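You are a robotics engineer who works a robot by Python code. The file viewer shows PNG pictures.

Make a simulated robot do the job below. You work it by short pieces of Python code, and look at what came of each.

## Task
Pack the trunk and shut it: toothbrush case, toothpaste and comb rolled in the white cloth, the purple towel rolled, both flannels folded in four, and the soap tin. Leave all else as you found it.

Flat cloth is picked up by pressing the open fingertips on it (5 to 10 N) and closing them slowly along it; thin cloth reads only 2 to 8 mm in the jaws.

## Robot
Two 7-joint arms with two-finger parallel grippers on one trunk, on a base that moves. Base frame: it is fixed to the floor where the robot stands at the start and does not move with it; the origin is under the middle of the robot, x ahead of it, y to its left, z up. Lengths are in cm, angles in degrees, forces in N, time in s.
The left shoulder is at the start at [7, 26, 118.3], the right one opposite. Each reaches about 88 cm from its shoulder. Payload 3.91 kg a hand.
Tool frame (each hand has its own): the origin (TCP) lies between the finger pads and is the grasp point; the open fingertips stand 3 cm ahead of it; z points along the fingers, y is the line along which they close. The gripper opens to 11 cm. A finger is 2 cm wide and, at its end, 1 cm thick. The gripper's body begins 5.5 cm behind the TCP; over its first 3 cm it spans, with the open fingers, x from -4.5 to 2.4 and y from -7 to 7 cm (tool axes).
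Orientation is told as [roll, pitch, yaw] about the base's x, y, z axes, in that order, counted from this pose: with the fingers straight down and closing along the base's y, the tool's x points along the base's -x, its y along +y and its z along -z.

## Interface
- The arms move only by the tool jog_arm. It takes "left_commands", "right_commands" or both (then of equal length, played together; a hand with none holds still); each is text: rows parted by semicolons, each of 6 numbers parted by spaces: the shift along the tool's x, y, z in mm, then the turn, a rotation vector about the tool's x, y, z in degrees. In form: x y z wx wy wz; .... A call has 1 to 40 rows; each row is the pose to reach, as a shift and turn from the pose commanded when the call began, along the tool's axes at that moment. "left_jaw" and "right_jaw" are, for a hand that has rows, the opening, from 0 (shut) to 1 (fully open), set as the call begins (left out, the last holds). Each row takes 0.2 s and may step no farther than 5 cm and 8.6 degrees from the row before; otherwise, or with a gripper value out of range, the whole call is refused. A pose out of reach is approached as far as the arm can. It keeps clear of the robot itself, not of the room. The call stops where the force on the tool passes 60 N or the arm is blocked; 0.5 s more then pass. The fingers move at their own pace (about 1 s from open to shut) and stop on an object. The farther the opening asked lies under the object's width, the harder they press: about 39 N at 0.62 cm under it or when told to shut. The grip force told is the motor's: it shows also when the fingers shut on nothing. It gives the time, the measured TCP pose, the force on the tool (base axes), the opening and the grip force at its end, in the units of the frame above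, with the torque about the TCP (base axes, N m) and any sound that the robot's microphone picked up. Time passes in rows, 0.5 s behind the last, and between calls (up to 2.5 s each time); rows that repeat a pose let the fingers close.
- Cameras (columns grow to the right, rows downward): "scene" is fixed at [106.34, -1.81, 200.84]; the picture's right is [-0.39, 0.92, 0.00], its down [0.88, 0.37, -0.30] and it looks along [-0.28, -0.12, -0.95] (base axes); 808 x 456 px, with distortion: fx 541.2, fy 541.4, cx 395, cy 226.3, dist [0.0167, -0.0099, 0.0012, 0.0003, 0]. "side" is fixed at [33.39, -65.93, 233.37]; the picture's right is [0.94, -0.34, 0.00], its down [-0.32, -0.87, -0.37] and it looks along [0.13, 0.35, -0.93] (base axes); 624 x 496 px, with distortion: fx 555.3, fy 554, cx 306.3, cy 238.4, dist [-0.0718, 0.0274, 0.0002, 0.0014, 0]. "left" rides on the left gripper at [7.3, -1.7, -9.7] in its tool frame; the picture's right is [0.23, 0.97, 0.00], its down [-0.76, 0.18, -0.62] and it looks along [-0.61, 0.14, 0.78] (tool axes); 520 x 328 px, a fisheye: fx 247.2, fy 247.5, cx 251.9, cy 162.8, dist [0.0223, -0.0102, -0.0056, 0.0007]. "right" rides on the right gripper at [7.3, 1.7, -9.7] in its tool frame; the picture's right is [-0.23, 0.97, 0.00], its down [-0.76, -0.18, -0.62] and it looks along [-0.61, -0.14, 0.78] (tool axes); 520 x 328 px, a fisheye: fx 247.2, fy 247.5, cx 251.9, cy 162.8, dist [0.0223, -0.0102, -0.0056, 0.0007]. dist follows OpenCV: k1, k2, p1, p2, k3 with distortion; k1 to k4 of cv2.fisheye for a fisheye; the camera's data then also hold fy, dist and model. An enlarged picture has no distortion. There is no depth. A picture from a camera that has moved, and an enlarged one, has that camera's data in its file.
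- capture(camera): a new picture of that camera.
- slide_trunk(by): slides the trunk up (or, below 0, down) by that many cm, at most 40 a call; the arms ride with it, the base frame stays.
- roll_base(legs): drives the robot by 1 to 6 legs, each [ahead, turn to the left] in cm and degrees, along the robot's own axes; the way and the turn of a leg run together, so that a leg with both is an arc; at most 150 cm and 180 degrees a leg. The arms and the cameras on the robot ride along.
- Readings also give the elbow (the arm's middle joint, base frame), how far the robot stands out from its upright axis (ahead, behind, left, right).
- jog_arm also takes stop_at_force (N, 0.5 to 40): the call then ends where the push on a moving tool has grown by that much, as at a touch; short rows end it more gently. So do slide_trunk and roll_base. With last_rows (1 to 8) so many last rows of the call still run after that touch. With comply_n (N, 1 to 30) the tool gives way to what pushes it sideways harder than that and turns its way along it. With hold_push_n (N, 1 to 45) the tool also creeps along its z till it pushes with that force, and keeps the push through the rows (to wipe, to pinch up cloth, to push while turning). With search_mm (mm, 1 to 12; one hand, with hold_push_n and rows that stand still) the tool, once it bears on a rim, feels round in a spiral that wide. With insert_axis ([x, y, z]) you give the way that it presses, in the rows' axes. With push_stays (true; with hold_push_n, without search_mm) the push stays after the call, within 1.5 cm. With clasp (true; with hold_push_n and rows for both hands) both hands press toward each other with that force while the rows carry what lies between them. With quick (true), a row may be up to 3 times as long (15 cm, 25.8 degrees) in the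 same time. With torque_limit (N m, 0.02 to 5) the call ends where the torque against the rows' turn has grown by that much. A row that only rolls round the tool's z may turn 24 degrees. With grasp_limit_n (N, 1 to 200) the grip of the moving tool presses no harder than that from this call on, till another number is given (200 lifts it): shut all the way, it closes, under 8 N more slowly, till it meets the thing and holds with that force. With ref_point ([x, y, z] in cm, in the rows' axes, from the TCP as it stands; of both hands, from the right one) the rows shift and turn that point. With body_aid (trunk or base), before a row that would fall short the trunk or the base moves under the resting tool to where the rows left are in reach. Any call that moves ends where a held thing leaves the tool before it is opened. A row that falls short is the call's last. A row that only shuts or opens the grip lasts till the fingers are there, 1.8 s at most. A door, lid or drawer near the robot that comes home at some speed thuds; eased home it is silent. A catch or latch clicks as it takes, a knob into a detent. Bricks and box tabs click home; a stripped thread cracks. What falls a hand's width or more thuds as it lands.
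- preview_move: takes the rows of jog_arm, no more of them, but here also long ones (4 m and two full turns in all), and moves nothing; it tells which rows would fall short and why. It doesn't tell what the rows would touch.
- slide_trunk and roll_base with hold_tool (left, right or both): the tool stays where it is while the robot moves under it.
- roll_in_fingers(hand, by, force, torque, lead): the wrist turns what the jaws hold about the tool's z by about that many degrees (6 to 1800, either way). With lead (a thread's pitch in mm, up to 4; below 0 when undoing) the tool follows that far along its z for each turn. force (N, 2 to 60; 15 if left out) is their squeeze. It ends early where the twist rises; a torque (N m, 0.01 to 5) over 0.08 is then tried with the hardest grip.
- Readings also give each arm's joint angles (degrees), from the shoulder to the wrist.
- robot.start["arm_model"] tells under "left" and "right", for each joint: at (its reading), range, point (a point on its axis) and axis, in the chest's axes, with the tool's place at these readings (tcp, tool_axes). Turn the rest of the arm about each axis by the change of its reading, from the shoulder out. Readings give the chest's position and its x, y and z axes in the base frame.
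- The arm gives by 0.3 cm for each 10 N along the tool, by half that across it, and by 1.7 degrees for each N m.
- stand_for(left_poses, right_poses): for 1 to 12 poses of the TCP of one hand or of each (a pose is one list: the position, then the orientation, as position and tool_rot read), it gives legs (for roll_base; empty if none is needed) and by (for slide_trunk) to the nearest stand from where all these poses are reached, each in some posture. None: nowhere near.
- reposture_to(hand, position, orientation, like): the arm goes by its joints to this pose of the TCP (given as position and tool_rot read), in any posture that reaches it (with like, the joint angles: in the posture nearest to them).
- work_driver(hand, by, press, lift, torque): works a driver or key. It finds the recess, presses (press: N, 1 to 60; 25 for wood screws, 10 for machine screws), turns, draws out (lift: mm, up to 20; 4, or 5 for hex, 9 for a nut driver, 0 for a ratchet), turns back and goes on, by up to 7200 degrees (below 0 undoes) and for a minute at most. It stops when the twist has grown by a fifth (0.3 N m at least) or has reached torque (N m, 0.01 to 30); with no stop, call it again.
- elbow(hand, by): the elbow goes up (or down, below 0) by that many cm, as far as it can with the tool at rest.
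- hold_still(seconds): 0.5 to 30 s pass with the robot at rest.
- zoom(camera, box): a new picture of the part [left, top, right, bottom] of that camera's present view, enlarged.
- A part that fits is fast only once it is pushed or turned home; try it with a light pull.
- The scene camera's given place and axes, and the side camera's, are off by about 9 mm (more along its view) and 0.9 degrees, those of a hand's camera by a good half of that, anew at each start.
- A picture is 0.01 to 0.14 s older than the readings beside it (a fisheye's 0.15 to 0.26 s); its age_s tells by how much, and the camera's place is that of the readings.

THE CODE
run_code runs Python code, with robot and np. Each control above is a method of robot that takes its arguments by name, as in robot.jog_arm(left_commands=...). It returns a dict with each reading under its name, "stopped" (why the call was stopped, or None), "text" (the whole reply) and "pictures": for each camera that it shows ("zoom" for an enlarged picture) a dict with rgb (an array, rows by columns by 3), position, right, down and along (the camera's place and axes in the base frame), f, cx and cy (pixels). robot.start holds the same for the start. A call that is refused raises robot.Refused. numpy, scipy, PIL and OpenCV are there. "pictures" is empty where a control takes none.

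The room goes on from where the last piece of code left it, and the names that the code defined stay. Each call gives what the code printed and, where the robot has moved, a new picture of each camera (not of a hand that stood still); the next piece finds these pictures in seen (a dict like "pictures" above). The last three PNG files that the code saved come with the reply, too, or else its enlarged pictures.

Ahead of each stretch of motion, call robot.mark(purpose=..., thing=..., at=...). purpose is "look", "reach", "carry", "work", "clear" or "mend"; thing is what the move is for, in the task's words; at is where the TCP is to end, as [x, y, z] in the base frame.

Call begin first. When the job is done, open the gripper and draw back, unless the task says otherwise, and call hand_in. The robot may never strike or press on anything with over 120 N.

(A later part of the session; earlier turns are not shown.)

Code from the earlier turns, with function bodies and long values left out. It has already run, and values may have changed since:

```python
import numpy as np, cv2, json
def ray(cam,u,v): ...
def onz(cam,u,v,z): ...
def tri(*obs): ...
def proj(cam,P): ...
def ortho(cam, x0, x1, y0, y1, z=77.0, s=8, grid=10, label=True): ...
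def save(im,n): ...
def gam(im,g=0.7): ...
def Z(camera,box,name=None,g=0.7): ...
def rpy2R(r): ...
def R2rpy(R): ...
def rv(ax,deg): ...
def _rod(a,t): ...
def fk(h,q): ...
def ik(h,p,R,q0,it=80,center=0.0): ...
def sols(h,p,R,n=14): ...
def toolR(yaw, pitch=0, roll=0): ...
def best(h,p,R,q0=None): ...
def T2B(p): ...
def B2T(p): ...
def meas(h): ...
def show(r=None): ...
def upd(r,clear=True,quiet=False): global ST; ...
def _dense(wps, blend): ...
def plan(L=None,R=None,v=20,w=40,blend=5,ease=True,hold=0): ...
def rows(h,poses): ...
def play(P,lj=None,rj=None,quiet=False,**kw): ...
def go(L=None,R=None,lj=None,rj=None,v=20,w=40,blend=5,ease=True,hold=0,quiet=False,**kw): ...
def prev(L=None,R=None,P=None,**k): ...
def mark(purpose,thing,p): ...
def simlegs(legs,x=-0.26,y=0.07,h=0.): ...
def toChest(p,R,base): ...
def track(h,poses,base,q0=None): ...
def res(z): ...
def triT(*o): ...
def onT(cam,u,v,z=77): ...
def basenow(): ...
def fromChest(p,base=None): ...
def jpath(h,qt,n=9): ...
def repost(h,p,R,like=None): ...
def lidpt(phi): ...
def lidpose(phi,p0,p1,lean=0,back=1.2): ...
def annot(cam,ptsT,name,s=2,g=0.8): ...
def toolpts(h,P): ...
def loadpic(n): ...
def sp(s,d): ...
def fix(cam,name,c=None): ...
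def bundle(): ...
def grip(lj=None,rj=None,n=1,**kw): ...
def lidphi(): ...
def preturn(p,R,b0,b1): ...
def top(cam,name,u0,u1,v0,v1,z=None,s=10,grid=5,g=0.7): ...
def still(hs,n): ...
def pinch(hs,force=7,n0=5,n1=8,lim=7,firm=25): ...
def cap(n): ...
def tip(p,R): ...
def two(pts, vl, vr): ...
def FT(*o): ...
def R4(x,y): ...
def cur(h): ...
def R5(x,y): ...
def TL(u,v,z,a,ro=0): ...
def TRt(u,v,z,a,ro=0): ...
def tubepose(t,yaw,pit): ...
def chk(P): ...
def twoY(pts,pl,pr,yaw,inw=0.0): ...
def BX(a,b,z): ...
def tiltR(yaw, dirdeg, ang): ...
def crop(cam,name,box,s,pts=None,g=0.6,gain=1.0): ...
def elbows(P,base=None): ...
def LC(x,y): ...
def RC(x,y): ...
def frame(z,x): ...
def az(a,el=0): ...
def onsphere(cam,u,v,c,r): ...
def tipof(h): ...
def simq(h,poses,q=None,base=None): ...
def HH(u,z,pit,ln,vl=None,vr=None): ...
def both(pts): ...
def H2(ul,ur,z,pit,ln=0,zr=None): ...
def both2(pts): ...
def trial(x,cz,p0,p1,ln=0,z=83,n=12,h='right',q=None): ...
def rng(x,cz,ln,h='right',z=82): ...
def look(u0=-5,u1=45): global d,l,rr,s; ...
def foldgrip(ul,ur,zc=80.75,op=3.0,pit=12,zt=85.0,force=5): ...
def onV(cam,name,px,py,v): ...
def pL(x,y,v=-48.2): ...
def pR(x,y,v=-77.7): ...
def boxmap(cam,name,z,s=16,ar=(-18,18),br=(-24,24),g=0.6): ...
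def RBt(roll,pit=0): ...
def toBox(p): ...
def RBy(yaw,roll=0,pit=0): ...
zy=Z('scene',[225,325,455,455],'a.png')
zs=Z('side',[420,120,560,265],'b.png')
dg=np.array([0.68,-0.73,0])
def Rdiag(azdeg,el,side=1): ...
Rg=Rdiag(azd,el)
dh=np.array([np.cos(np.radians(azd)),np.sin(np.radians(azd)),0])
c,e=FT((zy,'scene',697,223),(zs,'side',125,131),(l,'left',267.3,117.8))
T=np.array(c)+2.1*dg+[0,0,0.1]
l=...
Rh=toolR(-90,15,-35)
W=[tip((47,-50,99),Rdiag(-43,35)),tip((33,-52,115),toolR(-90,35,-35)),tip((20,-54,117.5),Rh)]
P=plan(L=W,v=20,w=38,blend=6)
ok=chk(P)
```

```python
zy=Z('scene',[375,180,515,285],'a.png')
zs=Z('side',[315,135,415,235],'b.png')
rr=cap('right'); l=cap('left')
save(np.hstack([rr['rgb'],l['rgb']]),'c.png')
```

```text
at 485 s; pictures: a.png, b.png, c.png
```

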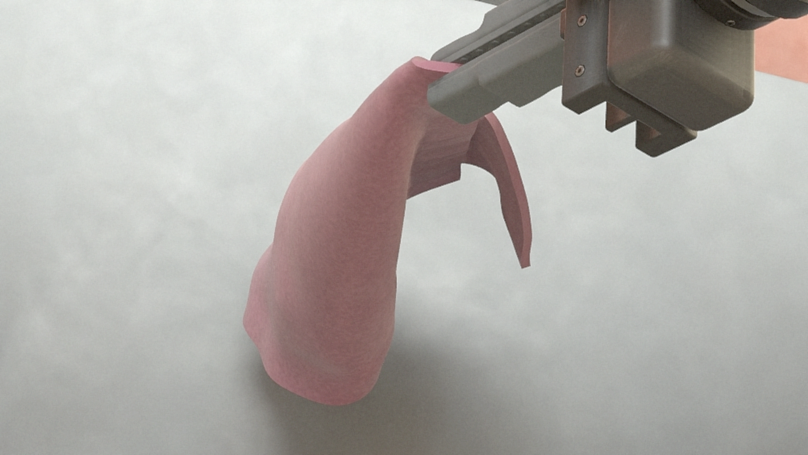

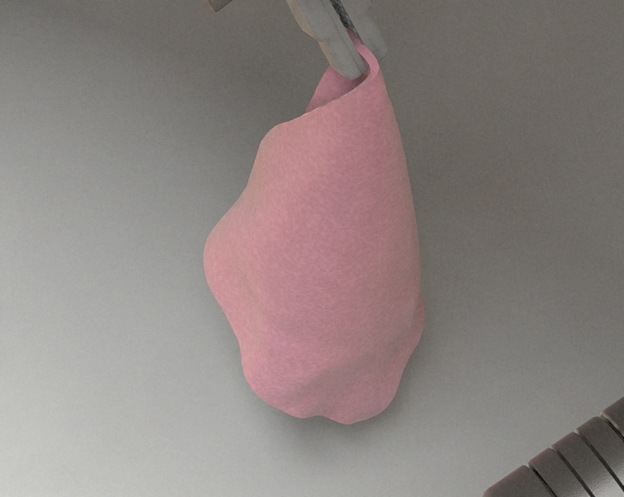

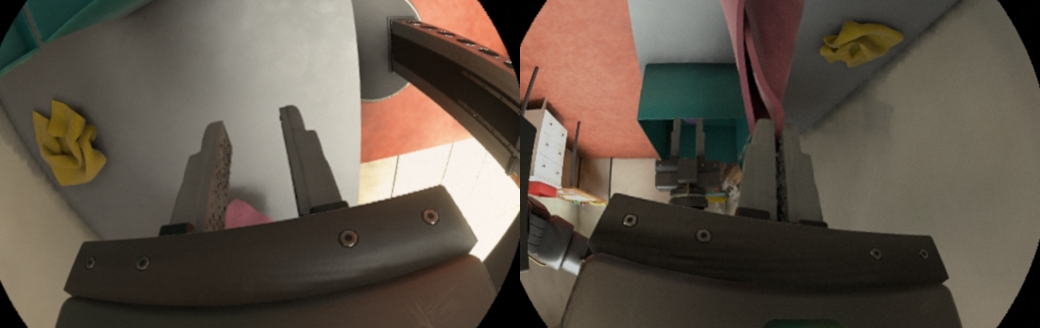

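```python
cy=fix(zy,'scene'); cs=fix(zs,'side')
for nm,px in (('A',(526,268)),('B',(461,179)),('B2',(462,165)),('Atop',(487,115)),('farbulge',(335,404)),('right',(245,322))):
    print(nm,[tuple(np.round(onT(cy,*px,z),1)) for z in (84,90,94,98,104,112)])
for nm,px in (('nearbulge',(205,260)),('shoulder',(268,130)),('bottom',(350,423)),('e',(308,112))):
    print(nm,[tuple(np.round(onT(cs,*px,z),1)) for z in (84,90,94,98,104,112)])
print(tipof('left'))
```

```text
A [(np.float64(15.2), np.float64(-47.2), np.float64(84.0)), (np.float64(17.1), np.float64(-47.6), np.float64(90.0)), (np.float64(18.3), np.float64(-47.9), np.float64(94.0)), (np.float64(19.6), np.float64(-48.2), np.float64(98.0)), (np.float64(21.5), np.float64(-48.6), np.float64(104.0)), (np.float64(24.1), np.float64(-49.1), np.float64(112.0))]
B [(np.float64(11.4), np.float64(-51.6), np.float64(84.0)), (np.float64(13.5), np.float64(-51.8), np.float64(90.0)), (np.float64(14.9), np.float64(-51.9), np.float64(94.0)), (np.float64(16.3), np.float64(-52.1), np.float64(98.0)), (np.float64(18.4), np.float64(-52.3), np.float64(104.0)), (np.float64(21.2), np.float64(-52.5), np.float64(112.0))]
B2 [(np.float64(10.6), np.float64(-51.7), np.float64(84.0)), (np.float64(12.7), np.float64(-51.9), np.float64(90.0)), (np.float64(14.2), np.float64(-52.1), np.float64(94.0)), (np.float64(15.6), np.float64(-52.2), np.float64(98.0)), (np.float64(17.8), np.float64(-52.4), np.float64(104.0)), (np.float64(20.6), np.float64(-52.6), np.float64(112.0))]
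Atop [(np.float64(7.5), np.float64(-51.1), np.float64(84.0)), (np.float64(9.8), np.float64(-51.4), np.float64(90.0)), (np.float64(11.3), np.float64(-51.5), np.float64(94.0)), (np.float64(12.9), np.float64(-51.7), np.float64(98.0)), (np.float64(15.2), np.float64(-51.9), np.float64(104.0)), (np.float64(18.3), np.float64(-52.2), np.float64(112.0))]
farbulge [(np.float64(24.9), np.float64(-54.8), np.float64(84.0)), (np.float64(26.3), np.float64(-54.9), np.float64(90.0)), (np.float64(27.3), np.float64(-54.9), np.float64(94.0)), (np.float64(28.2), np.float64(-54.9), np.float64(98.0)), (np.float64(29.6), np.float64(-55.0), np.float64(104.0)), (np.float64(31.5), np.float64(-55.0), np.float64(112.0))]
right [(np.float64(22.0), np.float64(-60.4), np.float64(84.0)), (np.float64(23.6), np.float64(-60.2), np.float64(90.0)), (np.float64(24.6), np.float64(-60.0), np.float64(94.0)), (np.float64(25.7), np.float64(-59.8), np.float64(98.0)), (np.float64(27.2), np.float64(-59.6), np.float64(104.0)), (np.float64(29.3), np.float64(-59.3), np.float64(112.0))]
nearbulge [(np.float64(18.0), np.float64(-46.0), np.float64(84.0)), (np.float64(16.1), np.float64(-48.5), np.float64(90.0)), (np.float64(14.9), np.float64(-50.2), np.float64(94.0)), (np.float64(13.7), np.float64(-51.9), np.float64(98.0)), (np.float64(11.9), np.float64(-54.4), np.float64(104.0)), (np.float64(9.5), np.float64(-57.8), np.float64(112.0))]
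shoulder [(np.float64(25.8), np.float64(-39.7), np.float64(84.0)), (np.float64(23.7), np.float64(-42.5), np.float64(90.0)), (np.float64(22.3), np.float64(-44.4), np.float64(94.0)), (np.float64(20.8), np.float64(-46.2), np.float64(98.0)), (np.float64(18.7), np.float64(-49.0), np.float64(104.0)), (np.float64(15.9), np.float64(-52.7), np.float64(112.0))]
bottom [(np.float64(20.5), np.float64(-59.5), np.float64(84.0)), (np.float64(18.6), np.float64(-61.5), np.float64(90.0)), (np.float64(17.3), np.float64(-62.8), np.float64(94.0)), (np.float64(16.0), np.float64(-64.2), np.float64(98.0)), (np.float64(14.1), np.float64(-66.1), np.float64(104.0)), (np.float64(11.5), np.float64(-68.8), np.float64(112.0))]
e [(np.float64(28.7), np.float64(-39.7), np.float64(84.0)), (np.float64(26.4), np.float64(-42.5), np.float64(90.0)), (np.float64(24.9), np.float64(-44.4), np.float64(94.0)), (np.float64(23.4), np.float64(-46.2), np.float64(98.0)), (np.float64(21.2), np.float64(-49.0), np.float64(104.0)), (np.float64(18.2), np.float64(-52.7), np.float64(112.0))]
[ 20.   -54.03 117.44]
at 485 s; pictures: none, as the robot has not moved
```

```python
def Rh_at(az,el=0,camside=1):
    # horizontal-ish fingers pointing along az, closing horizontally; camera up (camside=1) or down
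    z=np.array([np.cos(np.radians(az))*np.cos(np.radians(el)),np.sin(np.radians(az))*np.cos(np.radians(el)),-np.sin(np.radians(el))])
    y=camside*np.array([np.sin(np.radians(az)),-np.cos(np.radians(az)),0]); x=np.cross(y,z)
    return np.column_stack([x,y,z])
print(np.round(Rh_at(90),2)); print(np.round(toolR(90,0,89.9),2))
for u,pit in((20,0),(24,0),(24,10),(27,10)):
    W=[tip((u,-54,118),toolR(-130,pit,-20)),tip((u,-54,118),toolR(-190,pit,-5)),tip((u,-54,118),toolR(-250,pit,0))]
    P=plan(L=W,v=20,w=39); print(u,pit,chk(P),simq('left',W))
for az in (40,55,70,90):
    for el in (0,-15):
        W=[tip((14,-80,101),tiltR(90,az,45)),tip(np.array([25,-60,95.])-7*np.array([np.cos(np.radians(az)),np.sin(np.radians(az)),0]),Rh_at(az,el)),tip((25,-60,95),Rh_at(az,el))]
        print(az,el,simq('right',W))
```

```text
[[ 0.  1.  0.]
 [ 0. -0.  1.]
 [ 1.  0. -0.]]
[[-0. -1.  0.]
 [-0.  0.  1.]
 [-1.  0. -0.]]
20 0 True (array([ 141.,   10., -124.,   98.,  -60.,   46.,  -75.]), 17, np.float64(0.0), array([  2., -35., 151.]))
24 0 True (array([ 142.,    5., -134.,   90.,  -53.,   52.,  -78.]), 13, np.float64(0.0), array([  3., -39., 151.]))
24 10 True (array([ 140.,   11., -123.,   98.,  -61.,   36.,  -75.]), 18, np.float64(0.0), array([  3., -35., 151.]))
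27 10 True (array([ 140.,    7., -129.,   92.,  -56.,   39.,  -78.]), 18, np.float64(0.0), array([  3., -37., 151.]))
40 0 (array([  90.,  -16., -146.,  106.,  -76., -109.,   40.]), 1, np.float64(2.75), array([ 13., -80., 120.]))
40 -15 (array([  87.,  -16., -142.,  100.,  -78., -108.,   39.]), 2, np.float64(7.5), array([ 13., -79., 118.]))
55 0 (array([  33.,   25.,  -66.,  106.,    5.,  -12., -141.]), 1, np.float64(1.0), array([  -2., -105.,   94.]))
55 -15 (array([  11.,    4.,  -24.,   95.,  -28.,    8., -166.]), 1, np.float64(25.02), array([-13., -93.,  86.]))
70 0 (array([  55.,   30.,  -92.,   98.,   14.,    6., -123.]), 8, np.float64(0.01), array([   5., -108.,  103.]))
70 -15 (array([  43.,   25.,  -83.,   88.,   20.,   23., -128.]), 8, np.float64(0.37), array([   2., -105.,   97.]))
90 0 (array([  68.,   25., -108.,   81.,   20.,   33., -109.]), 19, np.float64(0.01), array([  10., -105.,  108.]))
90 -15 (array([  57.,   20., -103.,   69.,   36.,   45., -103.]), 19, np.float64(0.01), array([   8., -102.,  102.]))
at 487 s; pictures: scene, side
```

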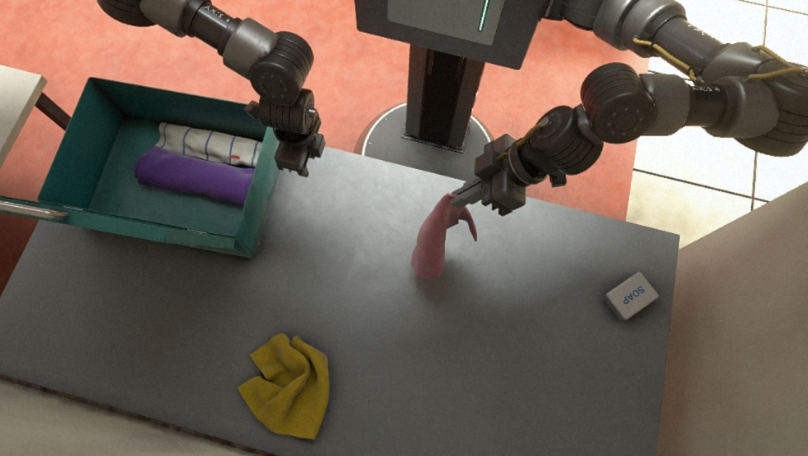

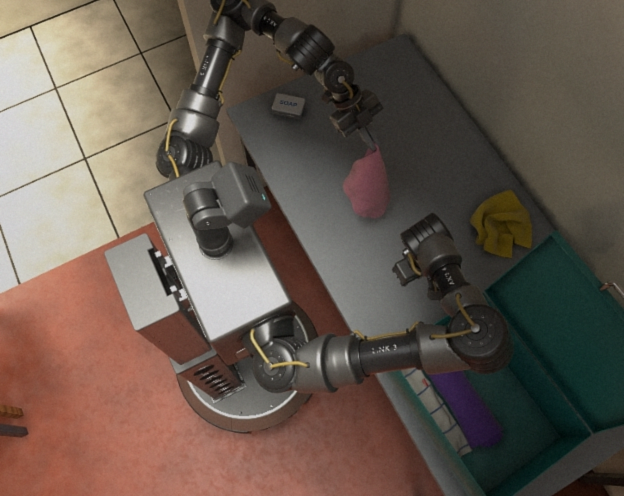

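```python
mark('reach','pink flannel',(19,-74,104))
r=robot.slide_trunk(by=9); upd(r,quiet=True)
WL=[tip((20,-53,126.5),toolR(-130,12,-22)),tip((20,-52,126.5),toolR(-185,8,-10)),tip((20,-52,126.5),toolR(-238,8,0))]
WR=[tip((15,-80,108),tiltR(90,80,30)),tip((17,-76,105),tiltR(90,80,60)),tip((19,-73,103.5),Rh_at(78,0,-1))]
P=plan(L=WL,R=WR,v=20,w=39,blend=6); ok=chk(P); print(ok,simq('left',WL),simq('right',WR)); elbows(P)
if ok: r=play(P,None,4.0)
```

```text
True (array([ 138.,   17., -115.,  107.,  -68.,   33.,  -60.]), 16, np.float64(0.0), array([  3., -31., 159.])) (array([ 57.,  49., -99., 106.,  15.,  24.,  58.]), 16, np.float64(0.01), array([  -0., -118.,  117.]))
left elbow v range -31.0 -16.0 end [  3. -31. 159.] [ 139.   17. -115.  107.  -67.   33.  -60.]
right elbow v range -121.0 -107.0 end [  -0. -118.  117.] [ 57.  49. -99. 106.  15.  24.  58.]
t 494.0 stopped None | base [-29.42 -65.45] 7.4 chest z 131.75
  l [ 19.55 -52.   129.45] z [ 0.14 -0.   -0.99] x [ 0.53 -0.85  0.08] F [ 0.93 -0.63 -0.2 ] w 0.29 g 20.0 q [ 138   18 -114  107  -68   33  -60] el [  3. -31. 158.]
  r [ 18.36 -76.   103.53] z [ 0.21  0.98 -0.  ] x [-0. -0. -1.] F [ 0.62 -0.69 -0.4 ] w 4.05 g 0.1 q [ 57  49 -99 106  14  24  58] el [  -1. -118.  117.]
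  >> left joints allow a turn about the tool's z of: [120.0, -230.0] | right joints allow a turn about the tool's z of: [120.0, -240.0]
at 494 s; pictures: scene, right, left, side
```

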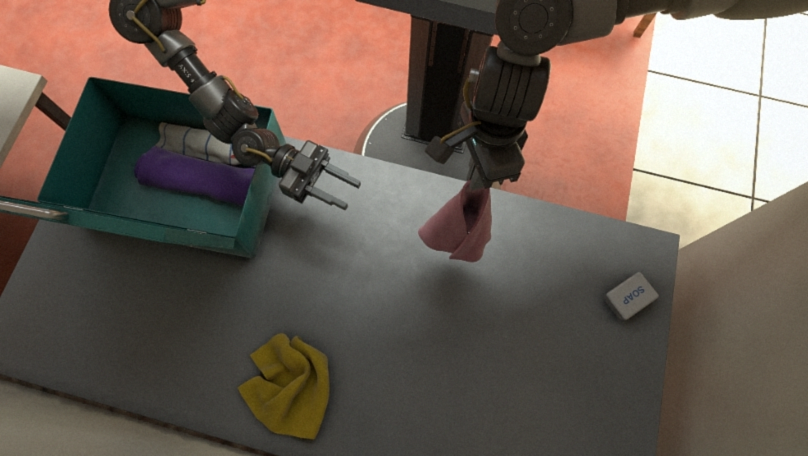

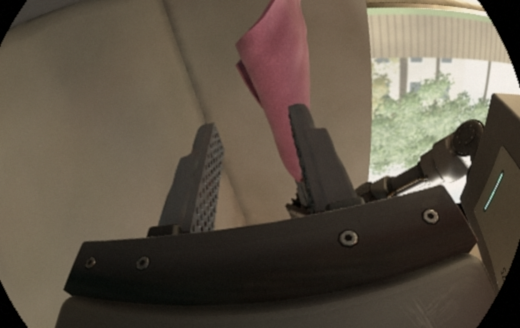

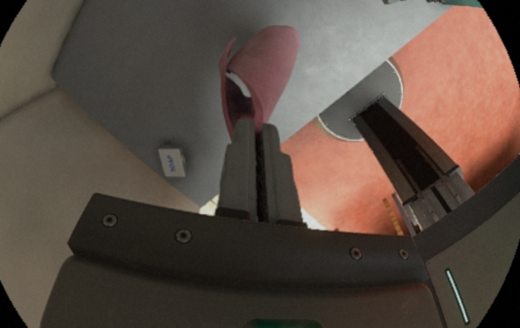

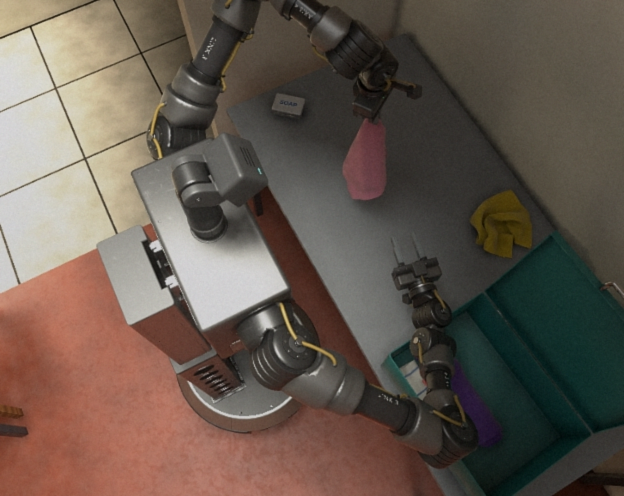

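```python
zy=Z('scene',[385,175,525,275],'a.png')
zl=Z('left',[200,10,320,130],None); zr=Z('right',[200,0,330,130],None)
save(np.hstack([(255*(zl['rgb']/255.)**0.6).astype(np.uint8),(255*(zr['rgb']/255.)**0.6).astype(np.uint8)]),'c.png')
zs=Z('side',[320,115,410,205],'b.png')
```

```text
at 496 s; pictures: a.png, c.png, b.png
```

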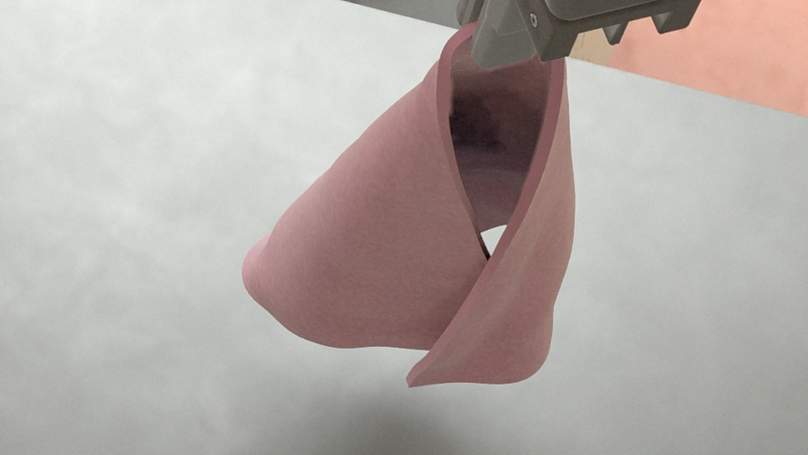

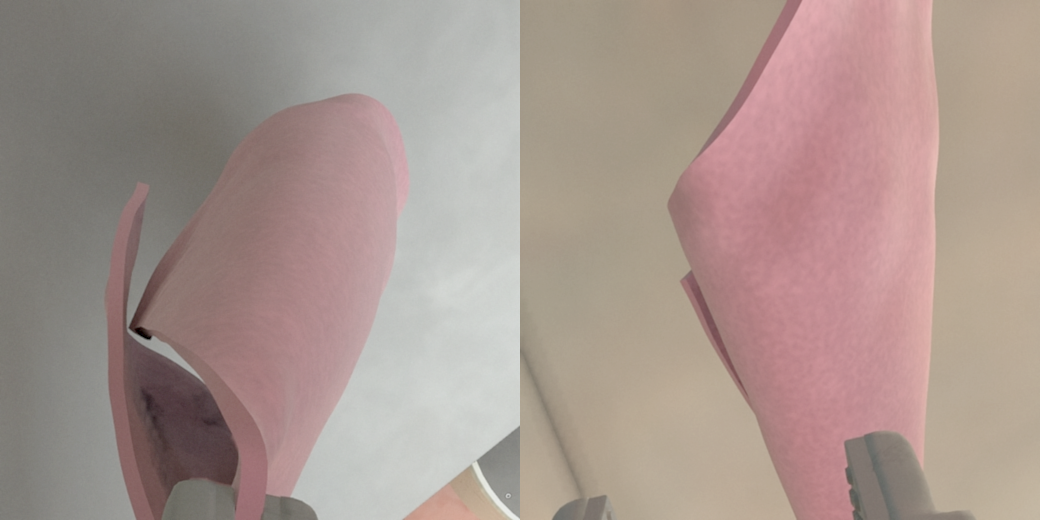

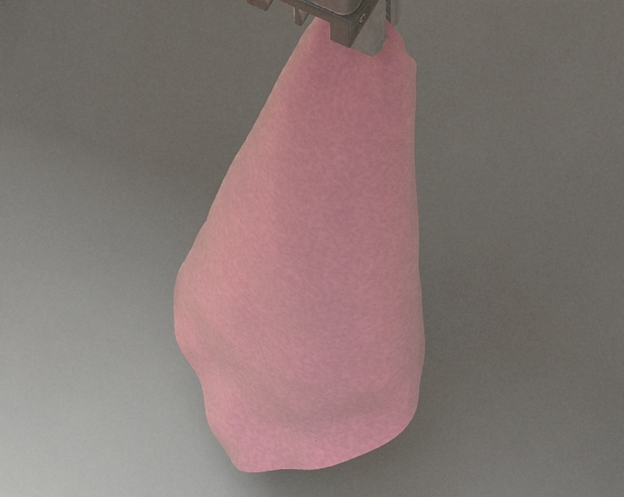

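```python
print(FT((zy,'scene',408,381),(zl,'left',142,185)))
zy=Z('scene',[385,175,525,275],'a.png')
zl=Z('left',[200,10,320,130],None); zr=Z('right',[200,0,330,130],None)
save(np.hstack([(255*(zl['rgb']/255.)**0.6).astype(np.uint8),(255*(zr['rgb']/255.)**0.6).astype(np.uint8)]),'c.png')
```

```text
(array([ 26.  , -50.93, 105.51]), [0.04, 0.04])
at 496 s; pictures: a.png, c.png
```

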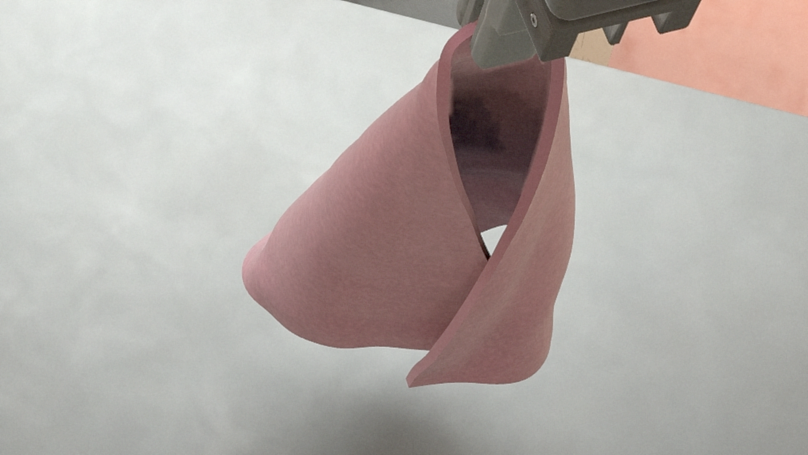

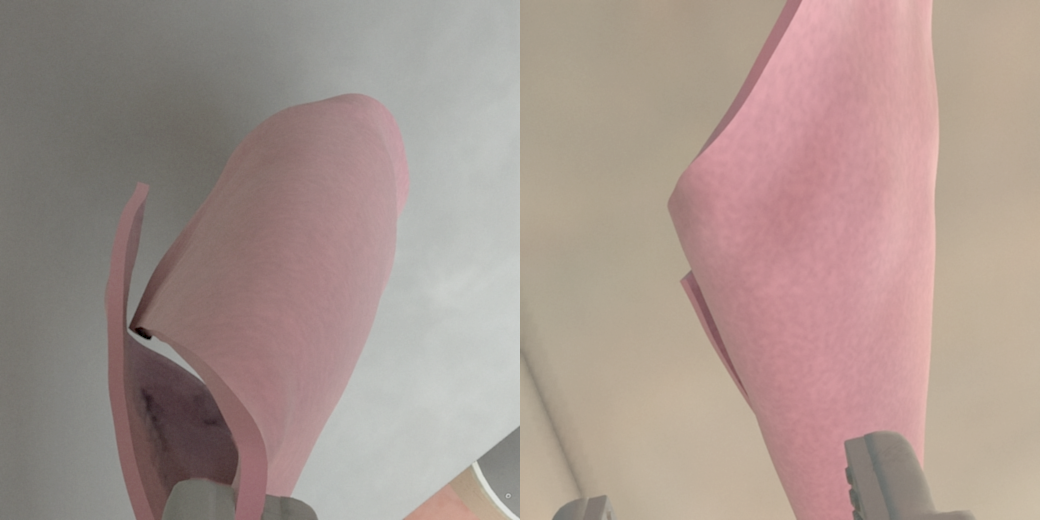

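```python
print('B',FT((zy,'scene',408,381),(zl,'left',142,185),(zr,'right',165,278)))
for px in ((335,347),(370,346),(300,335),(425,350)):
    print(px,FT((zy,'scene',*px),(zr,'right',149,205)))
print('A',FT((zy,'scene',489,259),(zl,'left',130,330)))
cy=fix(zy,'scene'); cl=fix(zl,'left'); cr=fix(zr,'right')
print('wing lower edge',[np.round(onT(cy,x,y,z),1) for (x,y,z) in ((460,383,105),(520,383,104.5),(548,350,104))])
print('inner boundary in left cam',[np.round(onT(cl,x,y,105.5),1) for (x,y) in ((130,328),(170,250),(205,200),(235,148),(290,105))])
print('outer in left cam',[np.round(onT(cl,x,y,105.5),1) for (x,y) in ((142,185),(138,240),(128,300))])
print('inner silhouette in right cam at v=-53,-56',[ (onV(zr,'right',x,y,-53),onV(zr,'right',x,y,-56)) for (x,y) in ((149,205),(170,260),(200,335),(235,410))])
```

```text
B (array([ 26.02, -50.87, 104.9 ]), [0.18, 0.1, 0.18])
(335, 347) (array([ 24.65, -54.16, 101.53]), [0.31, 0.31])
(370, 346) (array([ 24.68, -52.87, 101.83]), [0.7, 0.7])
(300, 335) (array([ 24.32, -55.66, 101.25]), [0.15, 0.15])
(425, 350) (array([ 24.86, -50.79, 102.3 ]), [1.21, 1.21])
A (array([ 23.16, -49.63, 114.51]), [0.02, 0.02])
wing lower edge [array([ 25.4, -48.9, 105. ]), array([ 24.6, -46.5, 104.5]), array([ 22.7, -45.7, 104. ])]
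inner boundary in left cam [array([ 23. , -46.9, 105.5]), array([ 23.8, -50.1, 105.5]), array([ 24.1, -52.2, 105.5]), array([ 24.5, -54.1, 105.5]), array([ 24.1, -56.3, 105.5])]
outer in left cam [array([ 26. , -50.9, 105.5]), array([ 24.9, -49.4, 105.5]), array([ 23.7, -47.6, 105.5])]
inner silhouette in right cam at v=-53,-56 [(array([ 25.35, -53.  , 101.65]), array([ 24.35, -56.  , 101.17])), (array([ 25.09, -53.  , 103.71]), array([ 24.12, -56.  , 103.03])), (array([ 24.64, -53.  , 106.79]), array([ 23.72, -56.  , 105.82])), (array([ 23.92, -53.  , 110.27]), array([ 23.06, -56.  , 108.97]))]
at 496 s; pictures: none, as the robot has not moved
```

```python
az=106; Rg=Rh_at(az,3,-1); dh=np.array([np.cos(np.radians(az)),np.sin(np.radians(az)),0]); nf=np.array([dh[1],-dh[0],0])
T=np.array([25.1,-49.0,106.0])+0.3*nf
mark('reach','pink flannel',tuple(tip(T,Rg)[0]))
W=[tip(T-13*dh+[-0.5,0,0],Rh_at(98,2,-1)),tip(T-8*dh,Rg),tip(T-4.5*dh,Rg)]
P=plan(R=W,v=14,w=39,blend=3); ok=chk(P); print(ok,simq('right',W+[tip(T,Rg)])); elbows(P)
if ok: r=play(P,None,2.5)
zy=Z('scene',[385,175,525,275],'a.png')
rr=cap('right'); save(np.array(crop(rr,'right',(170,20,350,200),4)),'b.png')
```

```text
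True (array([ 70.,   5., -99.,  58.,   0.,  52.,  68.]), 28, np.float64(0.01), array([ 13., -92., 118.]))
right elbow v range -118.0 -95.0 end [ 13. -95. 119.] [ 70.  10. -99.  59.   1.  55.  68.]
t 499.1 stopped None | base [-29.42 -65.45] 7.4 chest z 131.79
  l [ 19.56 -51.97 129.46] z [ 0.14 -0.   -0.99] x [ 0.53 -0.85  0.08] F [ 0.33 -0.55 -0.1 ] w 0.29 g 20.3 q [ 138   18 -114  107  -68   33  -60] el [  3. -31. 158.]
  r [ 27.51 -56.03 106.15] z [-0.27  0.96 -0.05] x [ 0.02 -0.05 -1.  ] F [ 0.93 -0.63 -0.3 ] w 2.64 g 0.0 q [ 70  10 -99  59   0  55  67] el [ 13. -95. 118.]
  >> right joints allow a turn about the tool's z of: [170.0, -310.0]
at 499 s; pictures: scene, right, side, a.png, b.png
```

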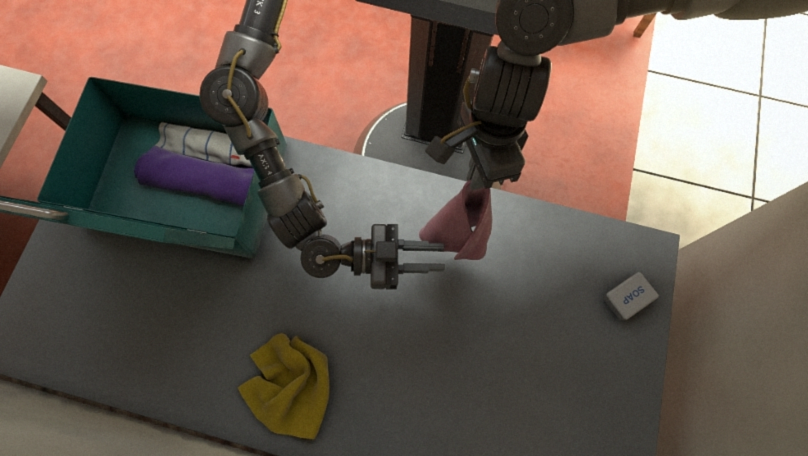

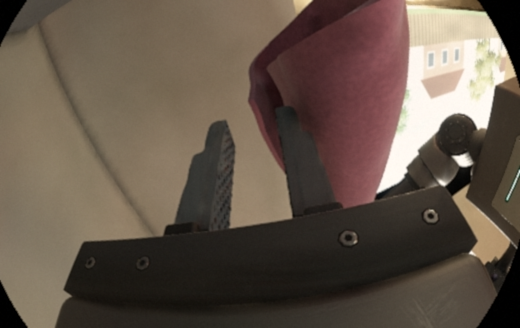

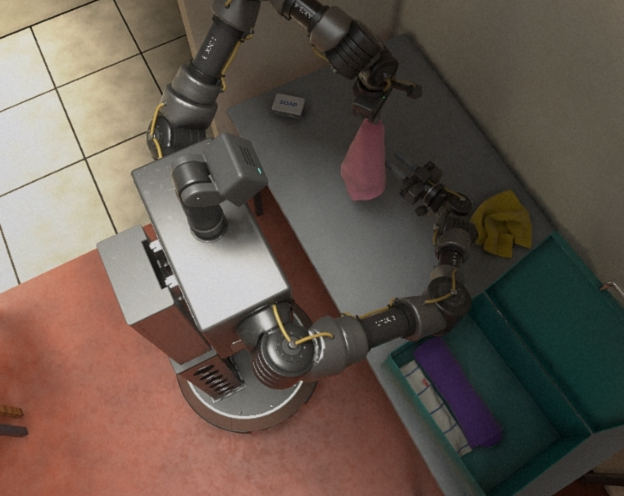

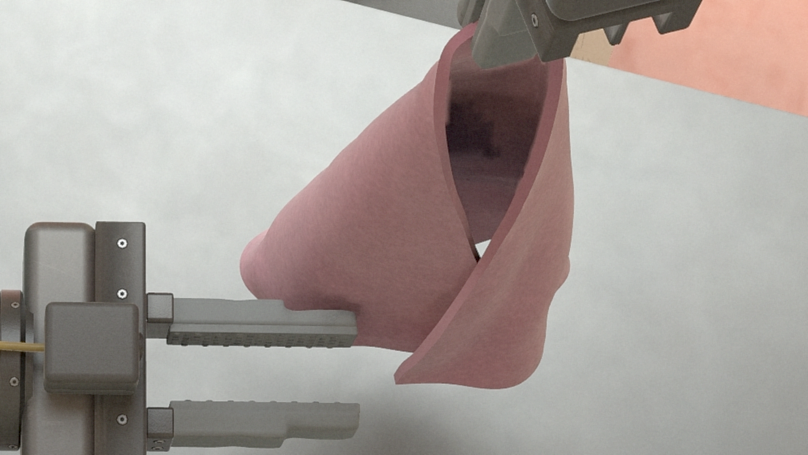

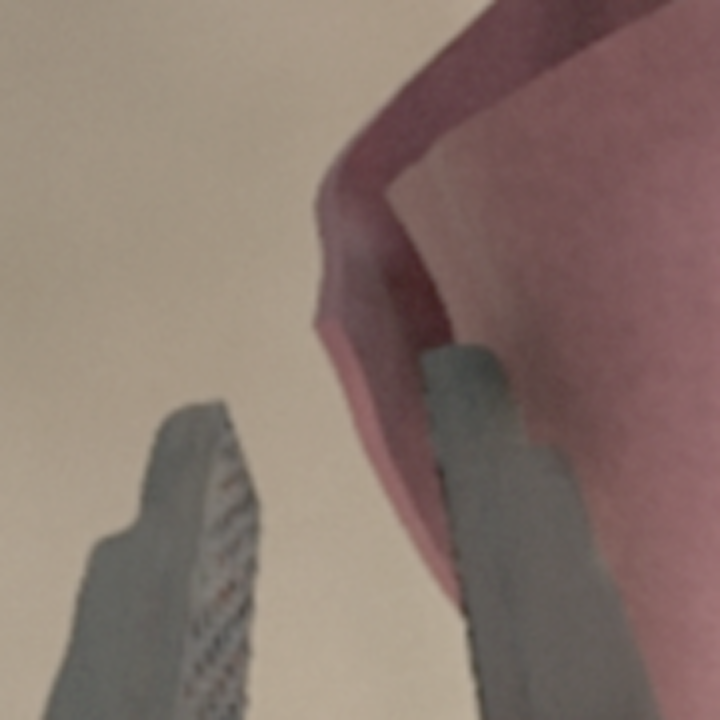

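```python
c,e=FT((zy,'scene',396,379),(rr,'right',249.5,100.5)); print(c,e)
T=np.array(c)+np.array([-0.3,0.05,1.05])+1.9*dh+0.3*nf
P=plan(R=[tip(T,Rg)],v=6); ok=chk(P)
if ok:
    r=play(P,quiet=True)
    r=grip(None,0,2,grasp_limit_n=20)
zy=Z('scene',[385,175,525,275],'a.png')
rr=cap('right'); save(np.array(crop(rr,'right',(170,20,350,200),4)),'b.png')
```

```text
[ 26.09 -51.38 104.96] [0.17, 0.17]
t 503.1 stopped None | base [-29.42 -65.45] 7.4 chest z 131.79
  l [ 19.55 -51.99 129.47] z [ 0.14 -0.   -0.99] x [ 0.53 -0.85  0.08] F [ 0.73 -0.6  -0.4 ] w 0.29 g 20.1 q [ 138   18 -114  107  -68   33  -60] el [  3. -31. 158.]
  r [ 26.34 -52.36 106.22] z [-0.28  0.96 -0.05] x [ 0.01 -0.05 -1.  ] F [ 0.94 -0.53 -0.6 ] w 0.29 g 20.3 q [ 70   6 -98  58  -1  52  66] el [ 13. -93. 118.]
  >> right joints allow a turn about the tool's z of: [170.0, -310.0]
at 503 s; pictures: scene, right, side, a.png, b.png
```

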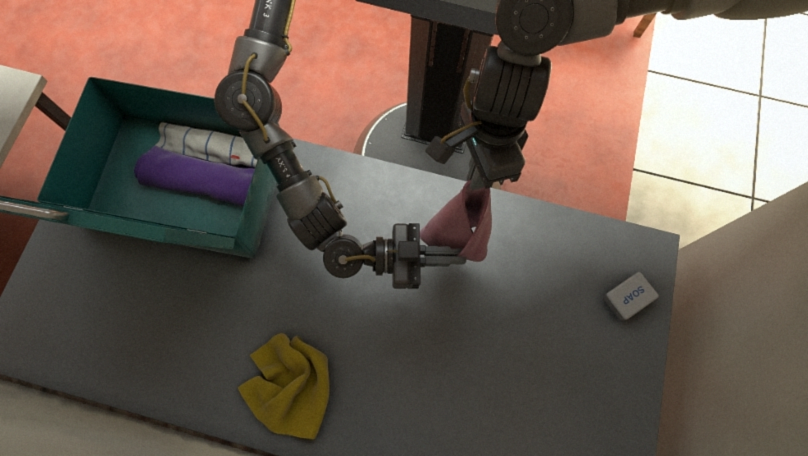

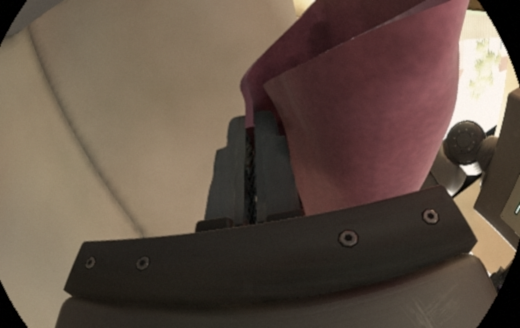

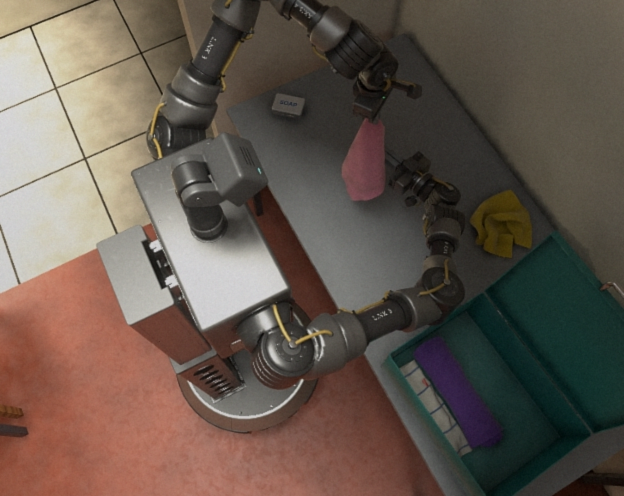

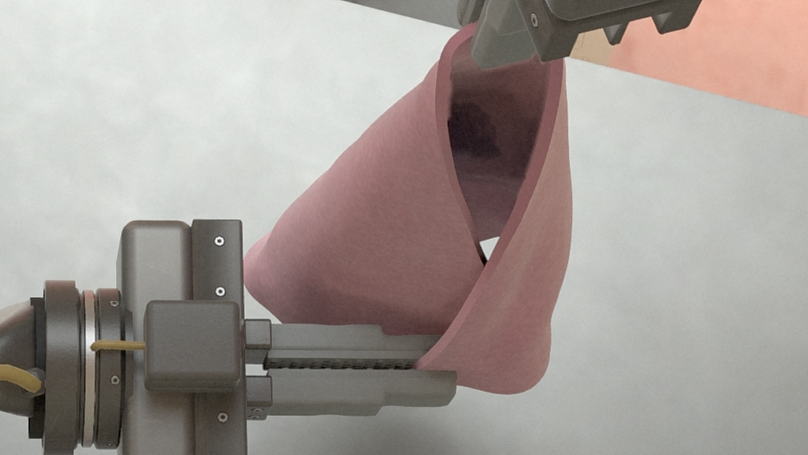

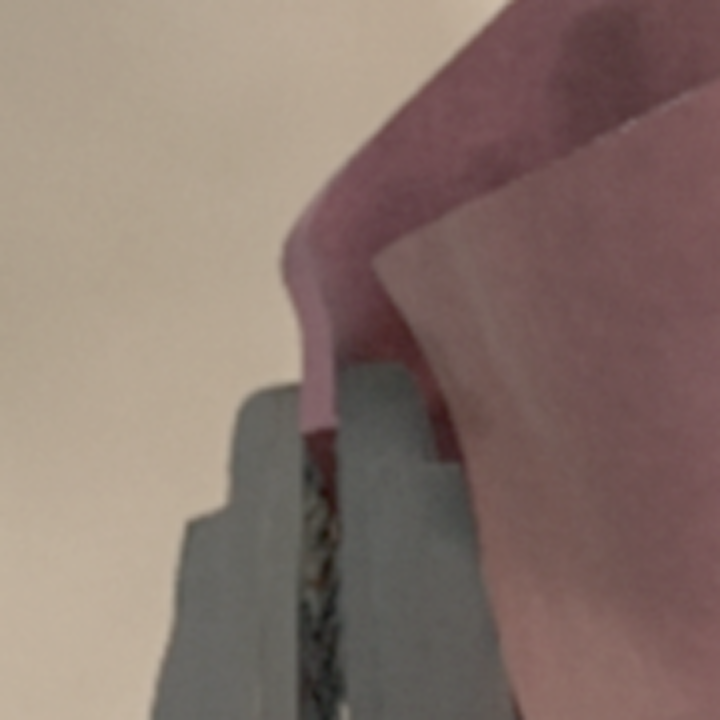

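```python
print(tipof('left'),tipof('right'),np.linalg.norm(tipof('left')-tipof('right')))
def RN(yaw=-345,pit=15,roll=0): return toolR(yaw,pit,roll)
def RF(roll=20,pit=0,yaw=180): return toolR(yaw,pit,roll)
def seq(sgn,yawL,V0):
    # sgn=+1: bottom edge at the right, draw left, fold back right
    L=[tip((15,-54,121),toolR(-285,10,0)),tip((9,-58,114),toolR(-325,14,0)),tip((6.5,V0,107),RN(yawL))]
    R=[tip((30,-52,107),rv([-0.27,0.96,0],-35)@Rh_at(106,10,-1)),tip((28.5,-57,107.5),RF(55,0,165)),tip((27.5,V0,107),RF(25))]
    L+=[tip((6.5,V0+sgn*16,90),RN(yawL,15,-sgn*10)),tip((6.5,V0+sgn*8,88),RN(yawL,15,sgn*10)),tip((6.5,V0+sgn*2,81.6),RN(yawL,15,sgn*25))]
    R+=[tip((27.5,V0+sgn*16,90),RF(0)),tip((27.5,V0+sgn*8,88),RF(sgn*15)),tip((27.5,V0+sgn*2,81.6),RF(sgn*30))]
    return L,R
for sgn,V0 in((1,-64),(-1,-48)):
  for yawL in(-335,-350):
    L,R=seq(sgn,yawL,V0)
    print(sgn,yawL,[simq('left',L[:k])[:3] for k in (3,6)],[simq('right',R[:k])[:3] for k in (3,6)])
    print(chk(plan(L=L,R=R,v=25,w=42)))
```

```text
[ 19.97 -52.   126.5 ] [ 25.51 -49.48 106.06] 21.323476712817353
1 -335 [(array([ 124.,  -11., -114.,  132.,  -57.,   -3., -107.]), 8, np.float64(0.0)), (array([  75.,  -23., -130.,   91.,  -83.,  -16., -127.]), 0, np.float64(1.02))] [(array([ 118.,    1., -143.,   88.,  -10.,   27.,   11.]), 4, np.float64(0.0)), (array([ 63.,   5., -87.,  53., -53.,   1., -50.]), 0, np.float64(5.21))]
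25 left hand would fall short: row 25 (row 25: joint 2, 5 at its end (1 is at the shoulder); short by 1.0 cm and 2.0 degrees; the last pose is in reach with the trunk moved by 5.0 cm; with body_aid the robot looks for a place from which the rows are in reach)
right hand would fall short: row 20, 21 (row 20: joint 2 at its end (1 is at the shoulder); short by 5.0 cm and 5.0 degrees; another posture of the arm reaches the last pose; with body_aid the robot looks for a place from which the rows are in reach)
False
1 -350 [(array([ 124.,  -11., -113.,  132.,  -58.,   -3., -122.]), 8, np.float64(0.0)), (array([  75.,  -22., -130.,   91.,  -84.,  -17., -142.]), 0, np.float64(1.03))] [(array([ 118.,    1., -143.,   88.,  -10.,   27.,   11.]), 4, np.float64(0.0)), (array([ 63.,   5., -87.,  53., -53.,   1., -50.]), 0, np.float64(5.21))]
25 left hand would fall short: row 25 (row 25: joint 2, 5 at its end (1 is at the shoulder); short by 1.0 cm and 2.0 degrees; the last pose is in reach with the trunk moved by 5.0 cm; with body_aid the robot looks for a place from which the rows are in reach)
right hand would fall short: row 20, 21 (row 20: joint 2 at its end (1 is at the shoulder); short by 5.0 cm and 5.0 degrees; another posture of the arm reaches the last pose; with body_aid the robot looks for a place from which the rows are in reach)
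False
-1 -335 [(array([ 133.,    5., -142.,  136.,  -35.,    1., -132.]), 5, np.float64(5.19)), (array([  84.,   20., -147.,  125.,  -18.,  -47., -161.]), 0, np.float64(5.19))] [(array([ 112.,  -18., -137.,   66.,  -14.,   35.,   20.]), 5, np.float64(0.0)), (array([  42.,  -23.,  -47.,   45.,  -25.,  -93., -108.]), 0, np.float64(10.65))]
25 left hand would fall short: row 14, 15, 16, 18, 24, 25 (row 14: joint 4 at its end (1 is at the shoulder); short by 0.6 cm and 1.0 degrees; another posture of the arm reaches the last pose; with body_aid the robot looks for a place from which the rows are in reach)
right hand would fall short: row 21, 22, 23, 24, 25 (row 21: joint 2 at its end (1 is at the shoulder); short by 1.1 cm and 3.0 degrees; no clear posture reaches the last pose from here; with body_aid the robot looks for a place from which the rows are in reach)
False
-1 -350 [(array([ 133.,    5., -142.,  136.,  -35.,    1., -147.]), 5, np.float64(5.19)), (array([  84.,   13., -147.,  126.,  -27.,  -53., -161.]), 0, np.float64(5.4))] [(array([ 112.,  -18., -137.,   66.,  -14.,   35.,   20.]), 5, np.float64(0.0)), (array([  42.,  -23.,  -47.,   45.,  -25.,  -93., -108.]), 0, np.float64(10.65))]
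25 left hand would fall short: row 14, 15, 16, 18, 24, 25 (row 14: joint 4 at its end (1 is at the shoulder); short by 0.6 cm and 1.0 degrees; another posture of the arm reaches the last pose; with body_aid the robot looks for a place from which the rows are in reach)
right hand would fall short: row 21, 22, 23, 24, 25 (row 21: joint 2 at its end (1 is at the shoulder); short by 1.1 cm and 3.0 degrees; no clear posture reaches the last pose from here; with body_aid the robot looks for a place from which the rows are in reach)
False
at 503 s; pictures: scene, side
```

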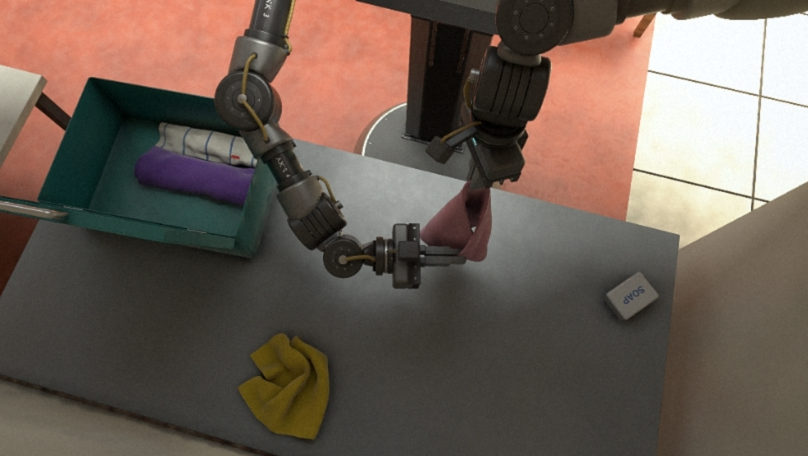

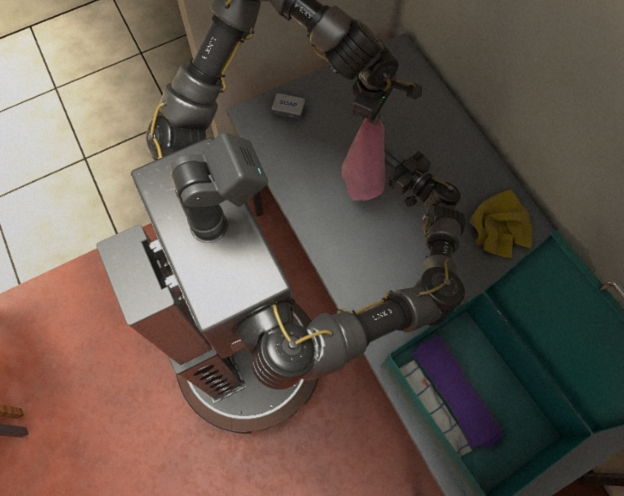

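```python
import inspect
print(cur('left'),cur('right'))
print(tipof('left'),tipof('right'))
s=cap('scene'); sd=cap('side')
save(s['rgb'],'a.png'); save(sd['rgb'],'b.png')
```

```text
(array([ 19.55, -51.99, 129.47]), array([[ 0.53, -0.84,  0.14],
       [-0.85, -0.53, -0.  ],
       [ 0.08, -0.12, -0.99]])) (array([ 26.34, -52.36, 106.22]), array([[ 0.01, -0.96, -0.28],
       [-0.05, -0.28,  0.96],
       [-1.  , -0.  , -0.05]]))
[ 19.97 -52.   126.5 ] [ 25.51 -49.48 106.06]
at 503 s; pictures: a.png, b.png
```

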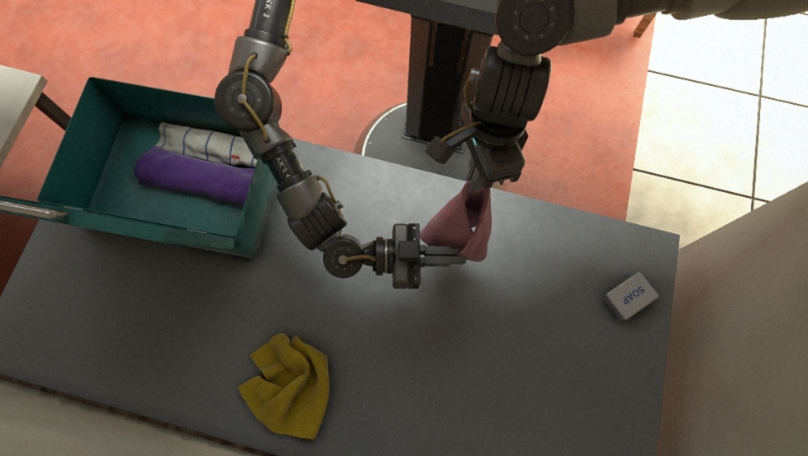

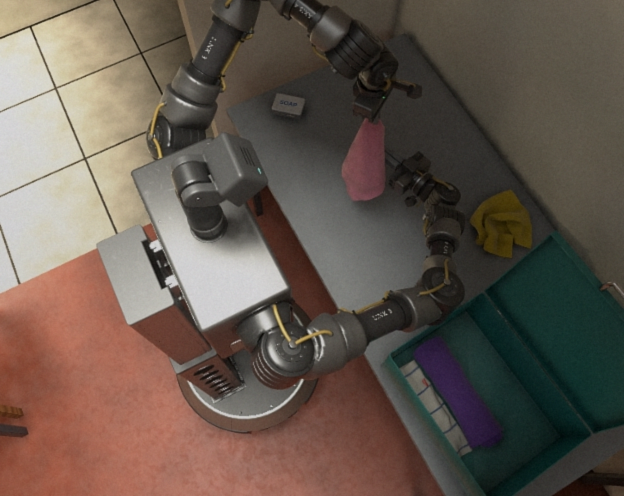

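```python
def seq2(V0,yawL=-345,rl=(0,-5,5,12),rr_=(35,22,28,38),uN=6.5,pL=15):
    uF=uN+21.2
    L=[tip((15,-55,121),toolR(-285,10,0)),tip((9,V0+7,114),toolR(-325,14,0)),tip((uN,V0,107),RN(yawL,pL,rl[0]))]
    R=[tip((30,-53,107),rv([-0.27,0.96,0],-35)@Rh_at(106,10,-1)),tip((28.5,V0+8,107.5),RF(58,0,165)),tip((uF,V0,107),RF(rr_[0]))]
    L+=[tip((uN,V0+16,90),RN(yawL,pL,rl[1])),tip((uN,V0+8,88),RN(yawL,pL,rl[2])),tip((uN,V0+2,81.6),RN(yawL,pL,rl[3]))]
    R+=[tip((uF,V0+16,90),RF(rr_[1])),tip((uF,V0+8,88),RF(rr_[2])),tip((uF,V0+2,81.6),RF(rr_[3]))]
    return L,R
for V0 in(-66,-70,-74):
    L,R=seq2(V0)
    P=plan(L=L,R=R,v=15,w=39,blend=3)
    print(V0,len(P['left']),chk(P))
    print(simq('left',P['left']),simq('right',P['right']))
```

```text
-66 30 True
(array([  82.,  -23., -134.,   99.,  -69.,  -20., -130.]), 0, np.float64(0.01), array([ 11., -56., 125.])) (array([  81.,    3., -147.,   63.,    6.,   21.,   -5.]), 0, np.float64(0.02), array([ 14., -92., 123.]))
-70 30 True
(array([  74.,  -22., -124.,   90.,  -81.,  -23., -137.]), 1, np.float64(0.01), array([  9., -56., 121.])) (array([  81.,    7., -147.,   66.,    6.,   21.,   -9.]), 0, np.float64(0.02), array([ 14., -95., 123.]))
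30 left hand would fall short: row 29, 30 (row 29: joint 2, 5 at its end (1 is at the shoulder); short by 0.5 cm and 1.0 degrees; another posture of the arm reaches the last pose; with body_aid the robot looks for a place from which the rows are in reach)
-74 30 False
(array([  70.,  -22., -118.,   83.,  -82.,  -26., -145.]), 1, np.float64(1.34), array([  9., -56., 119.])) (array([  82.,   12., -147.,   68.,    6.,   23.,  -13.]), 0, np.float64(0.02), array([ 14., -98., 124.]))
at 503 s; pictures: scene, side
```

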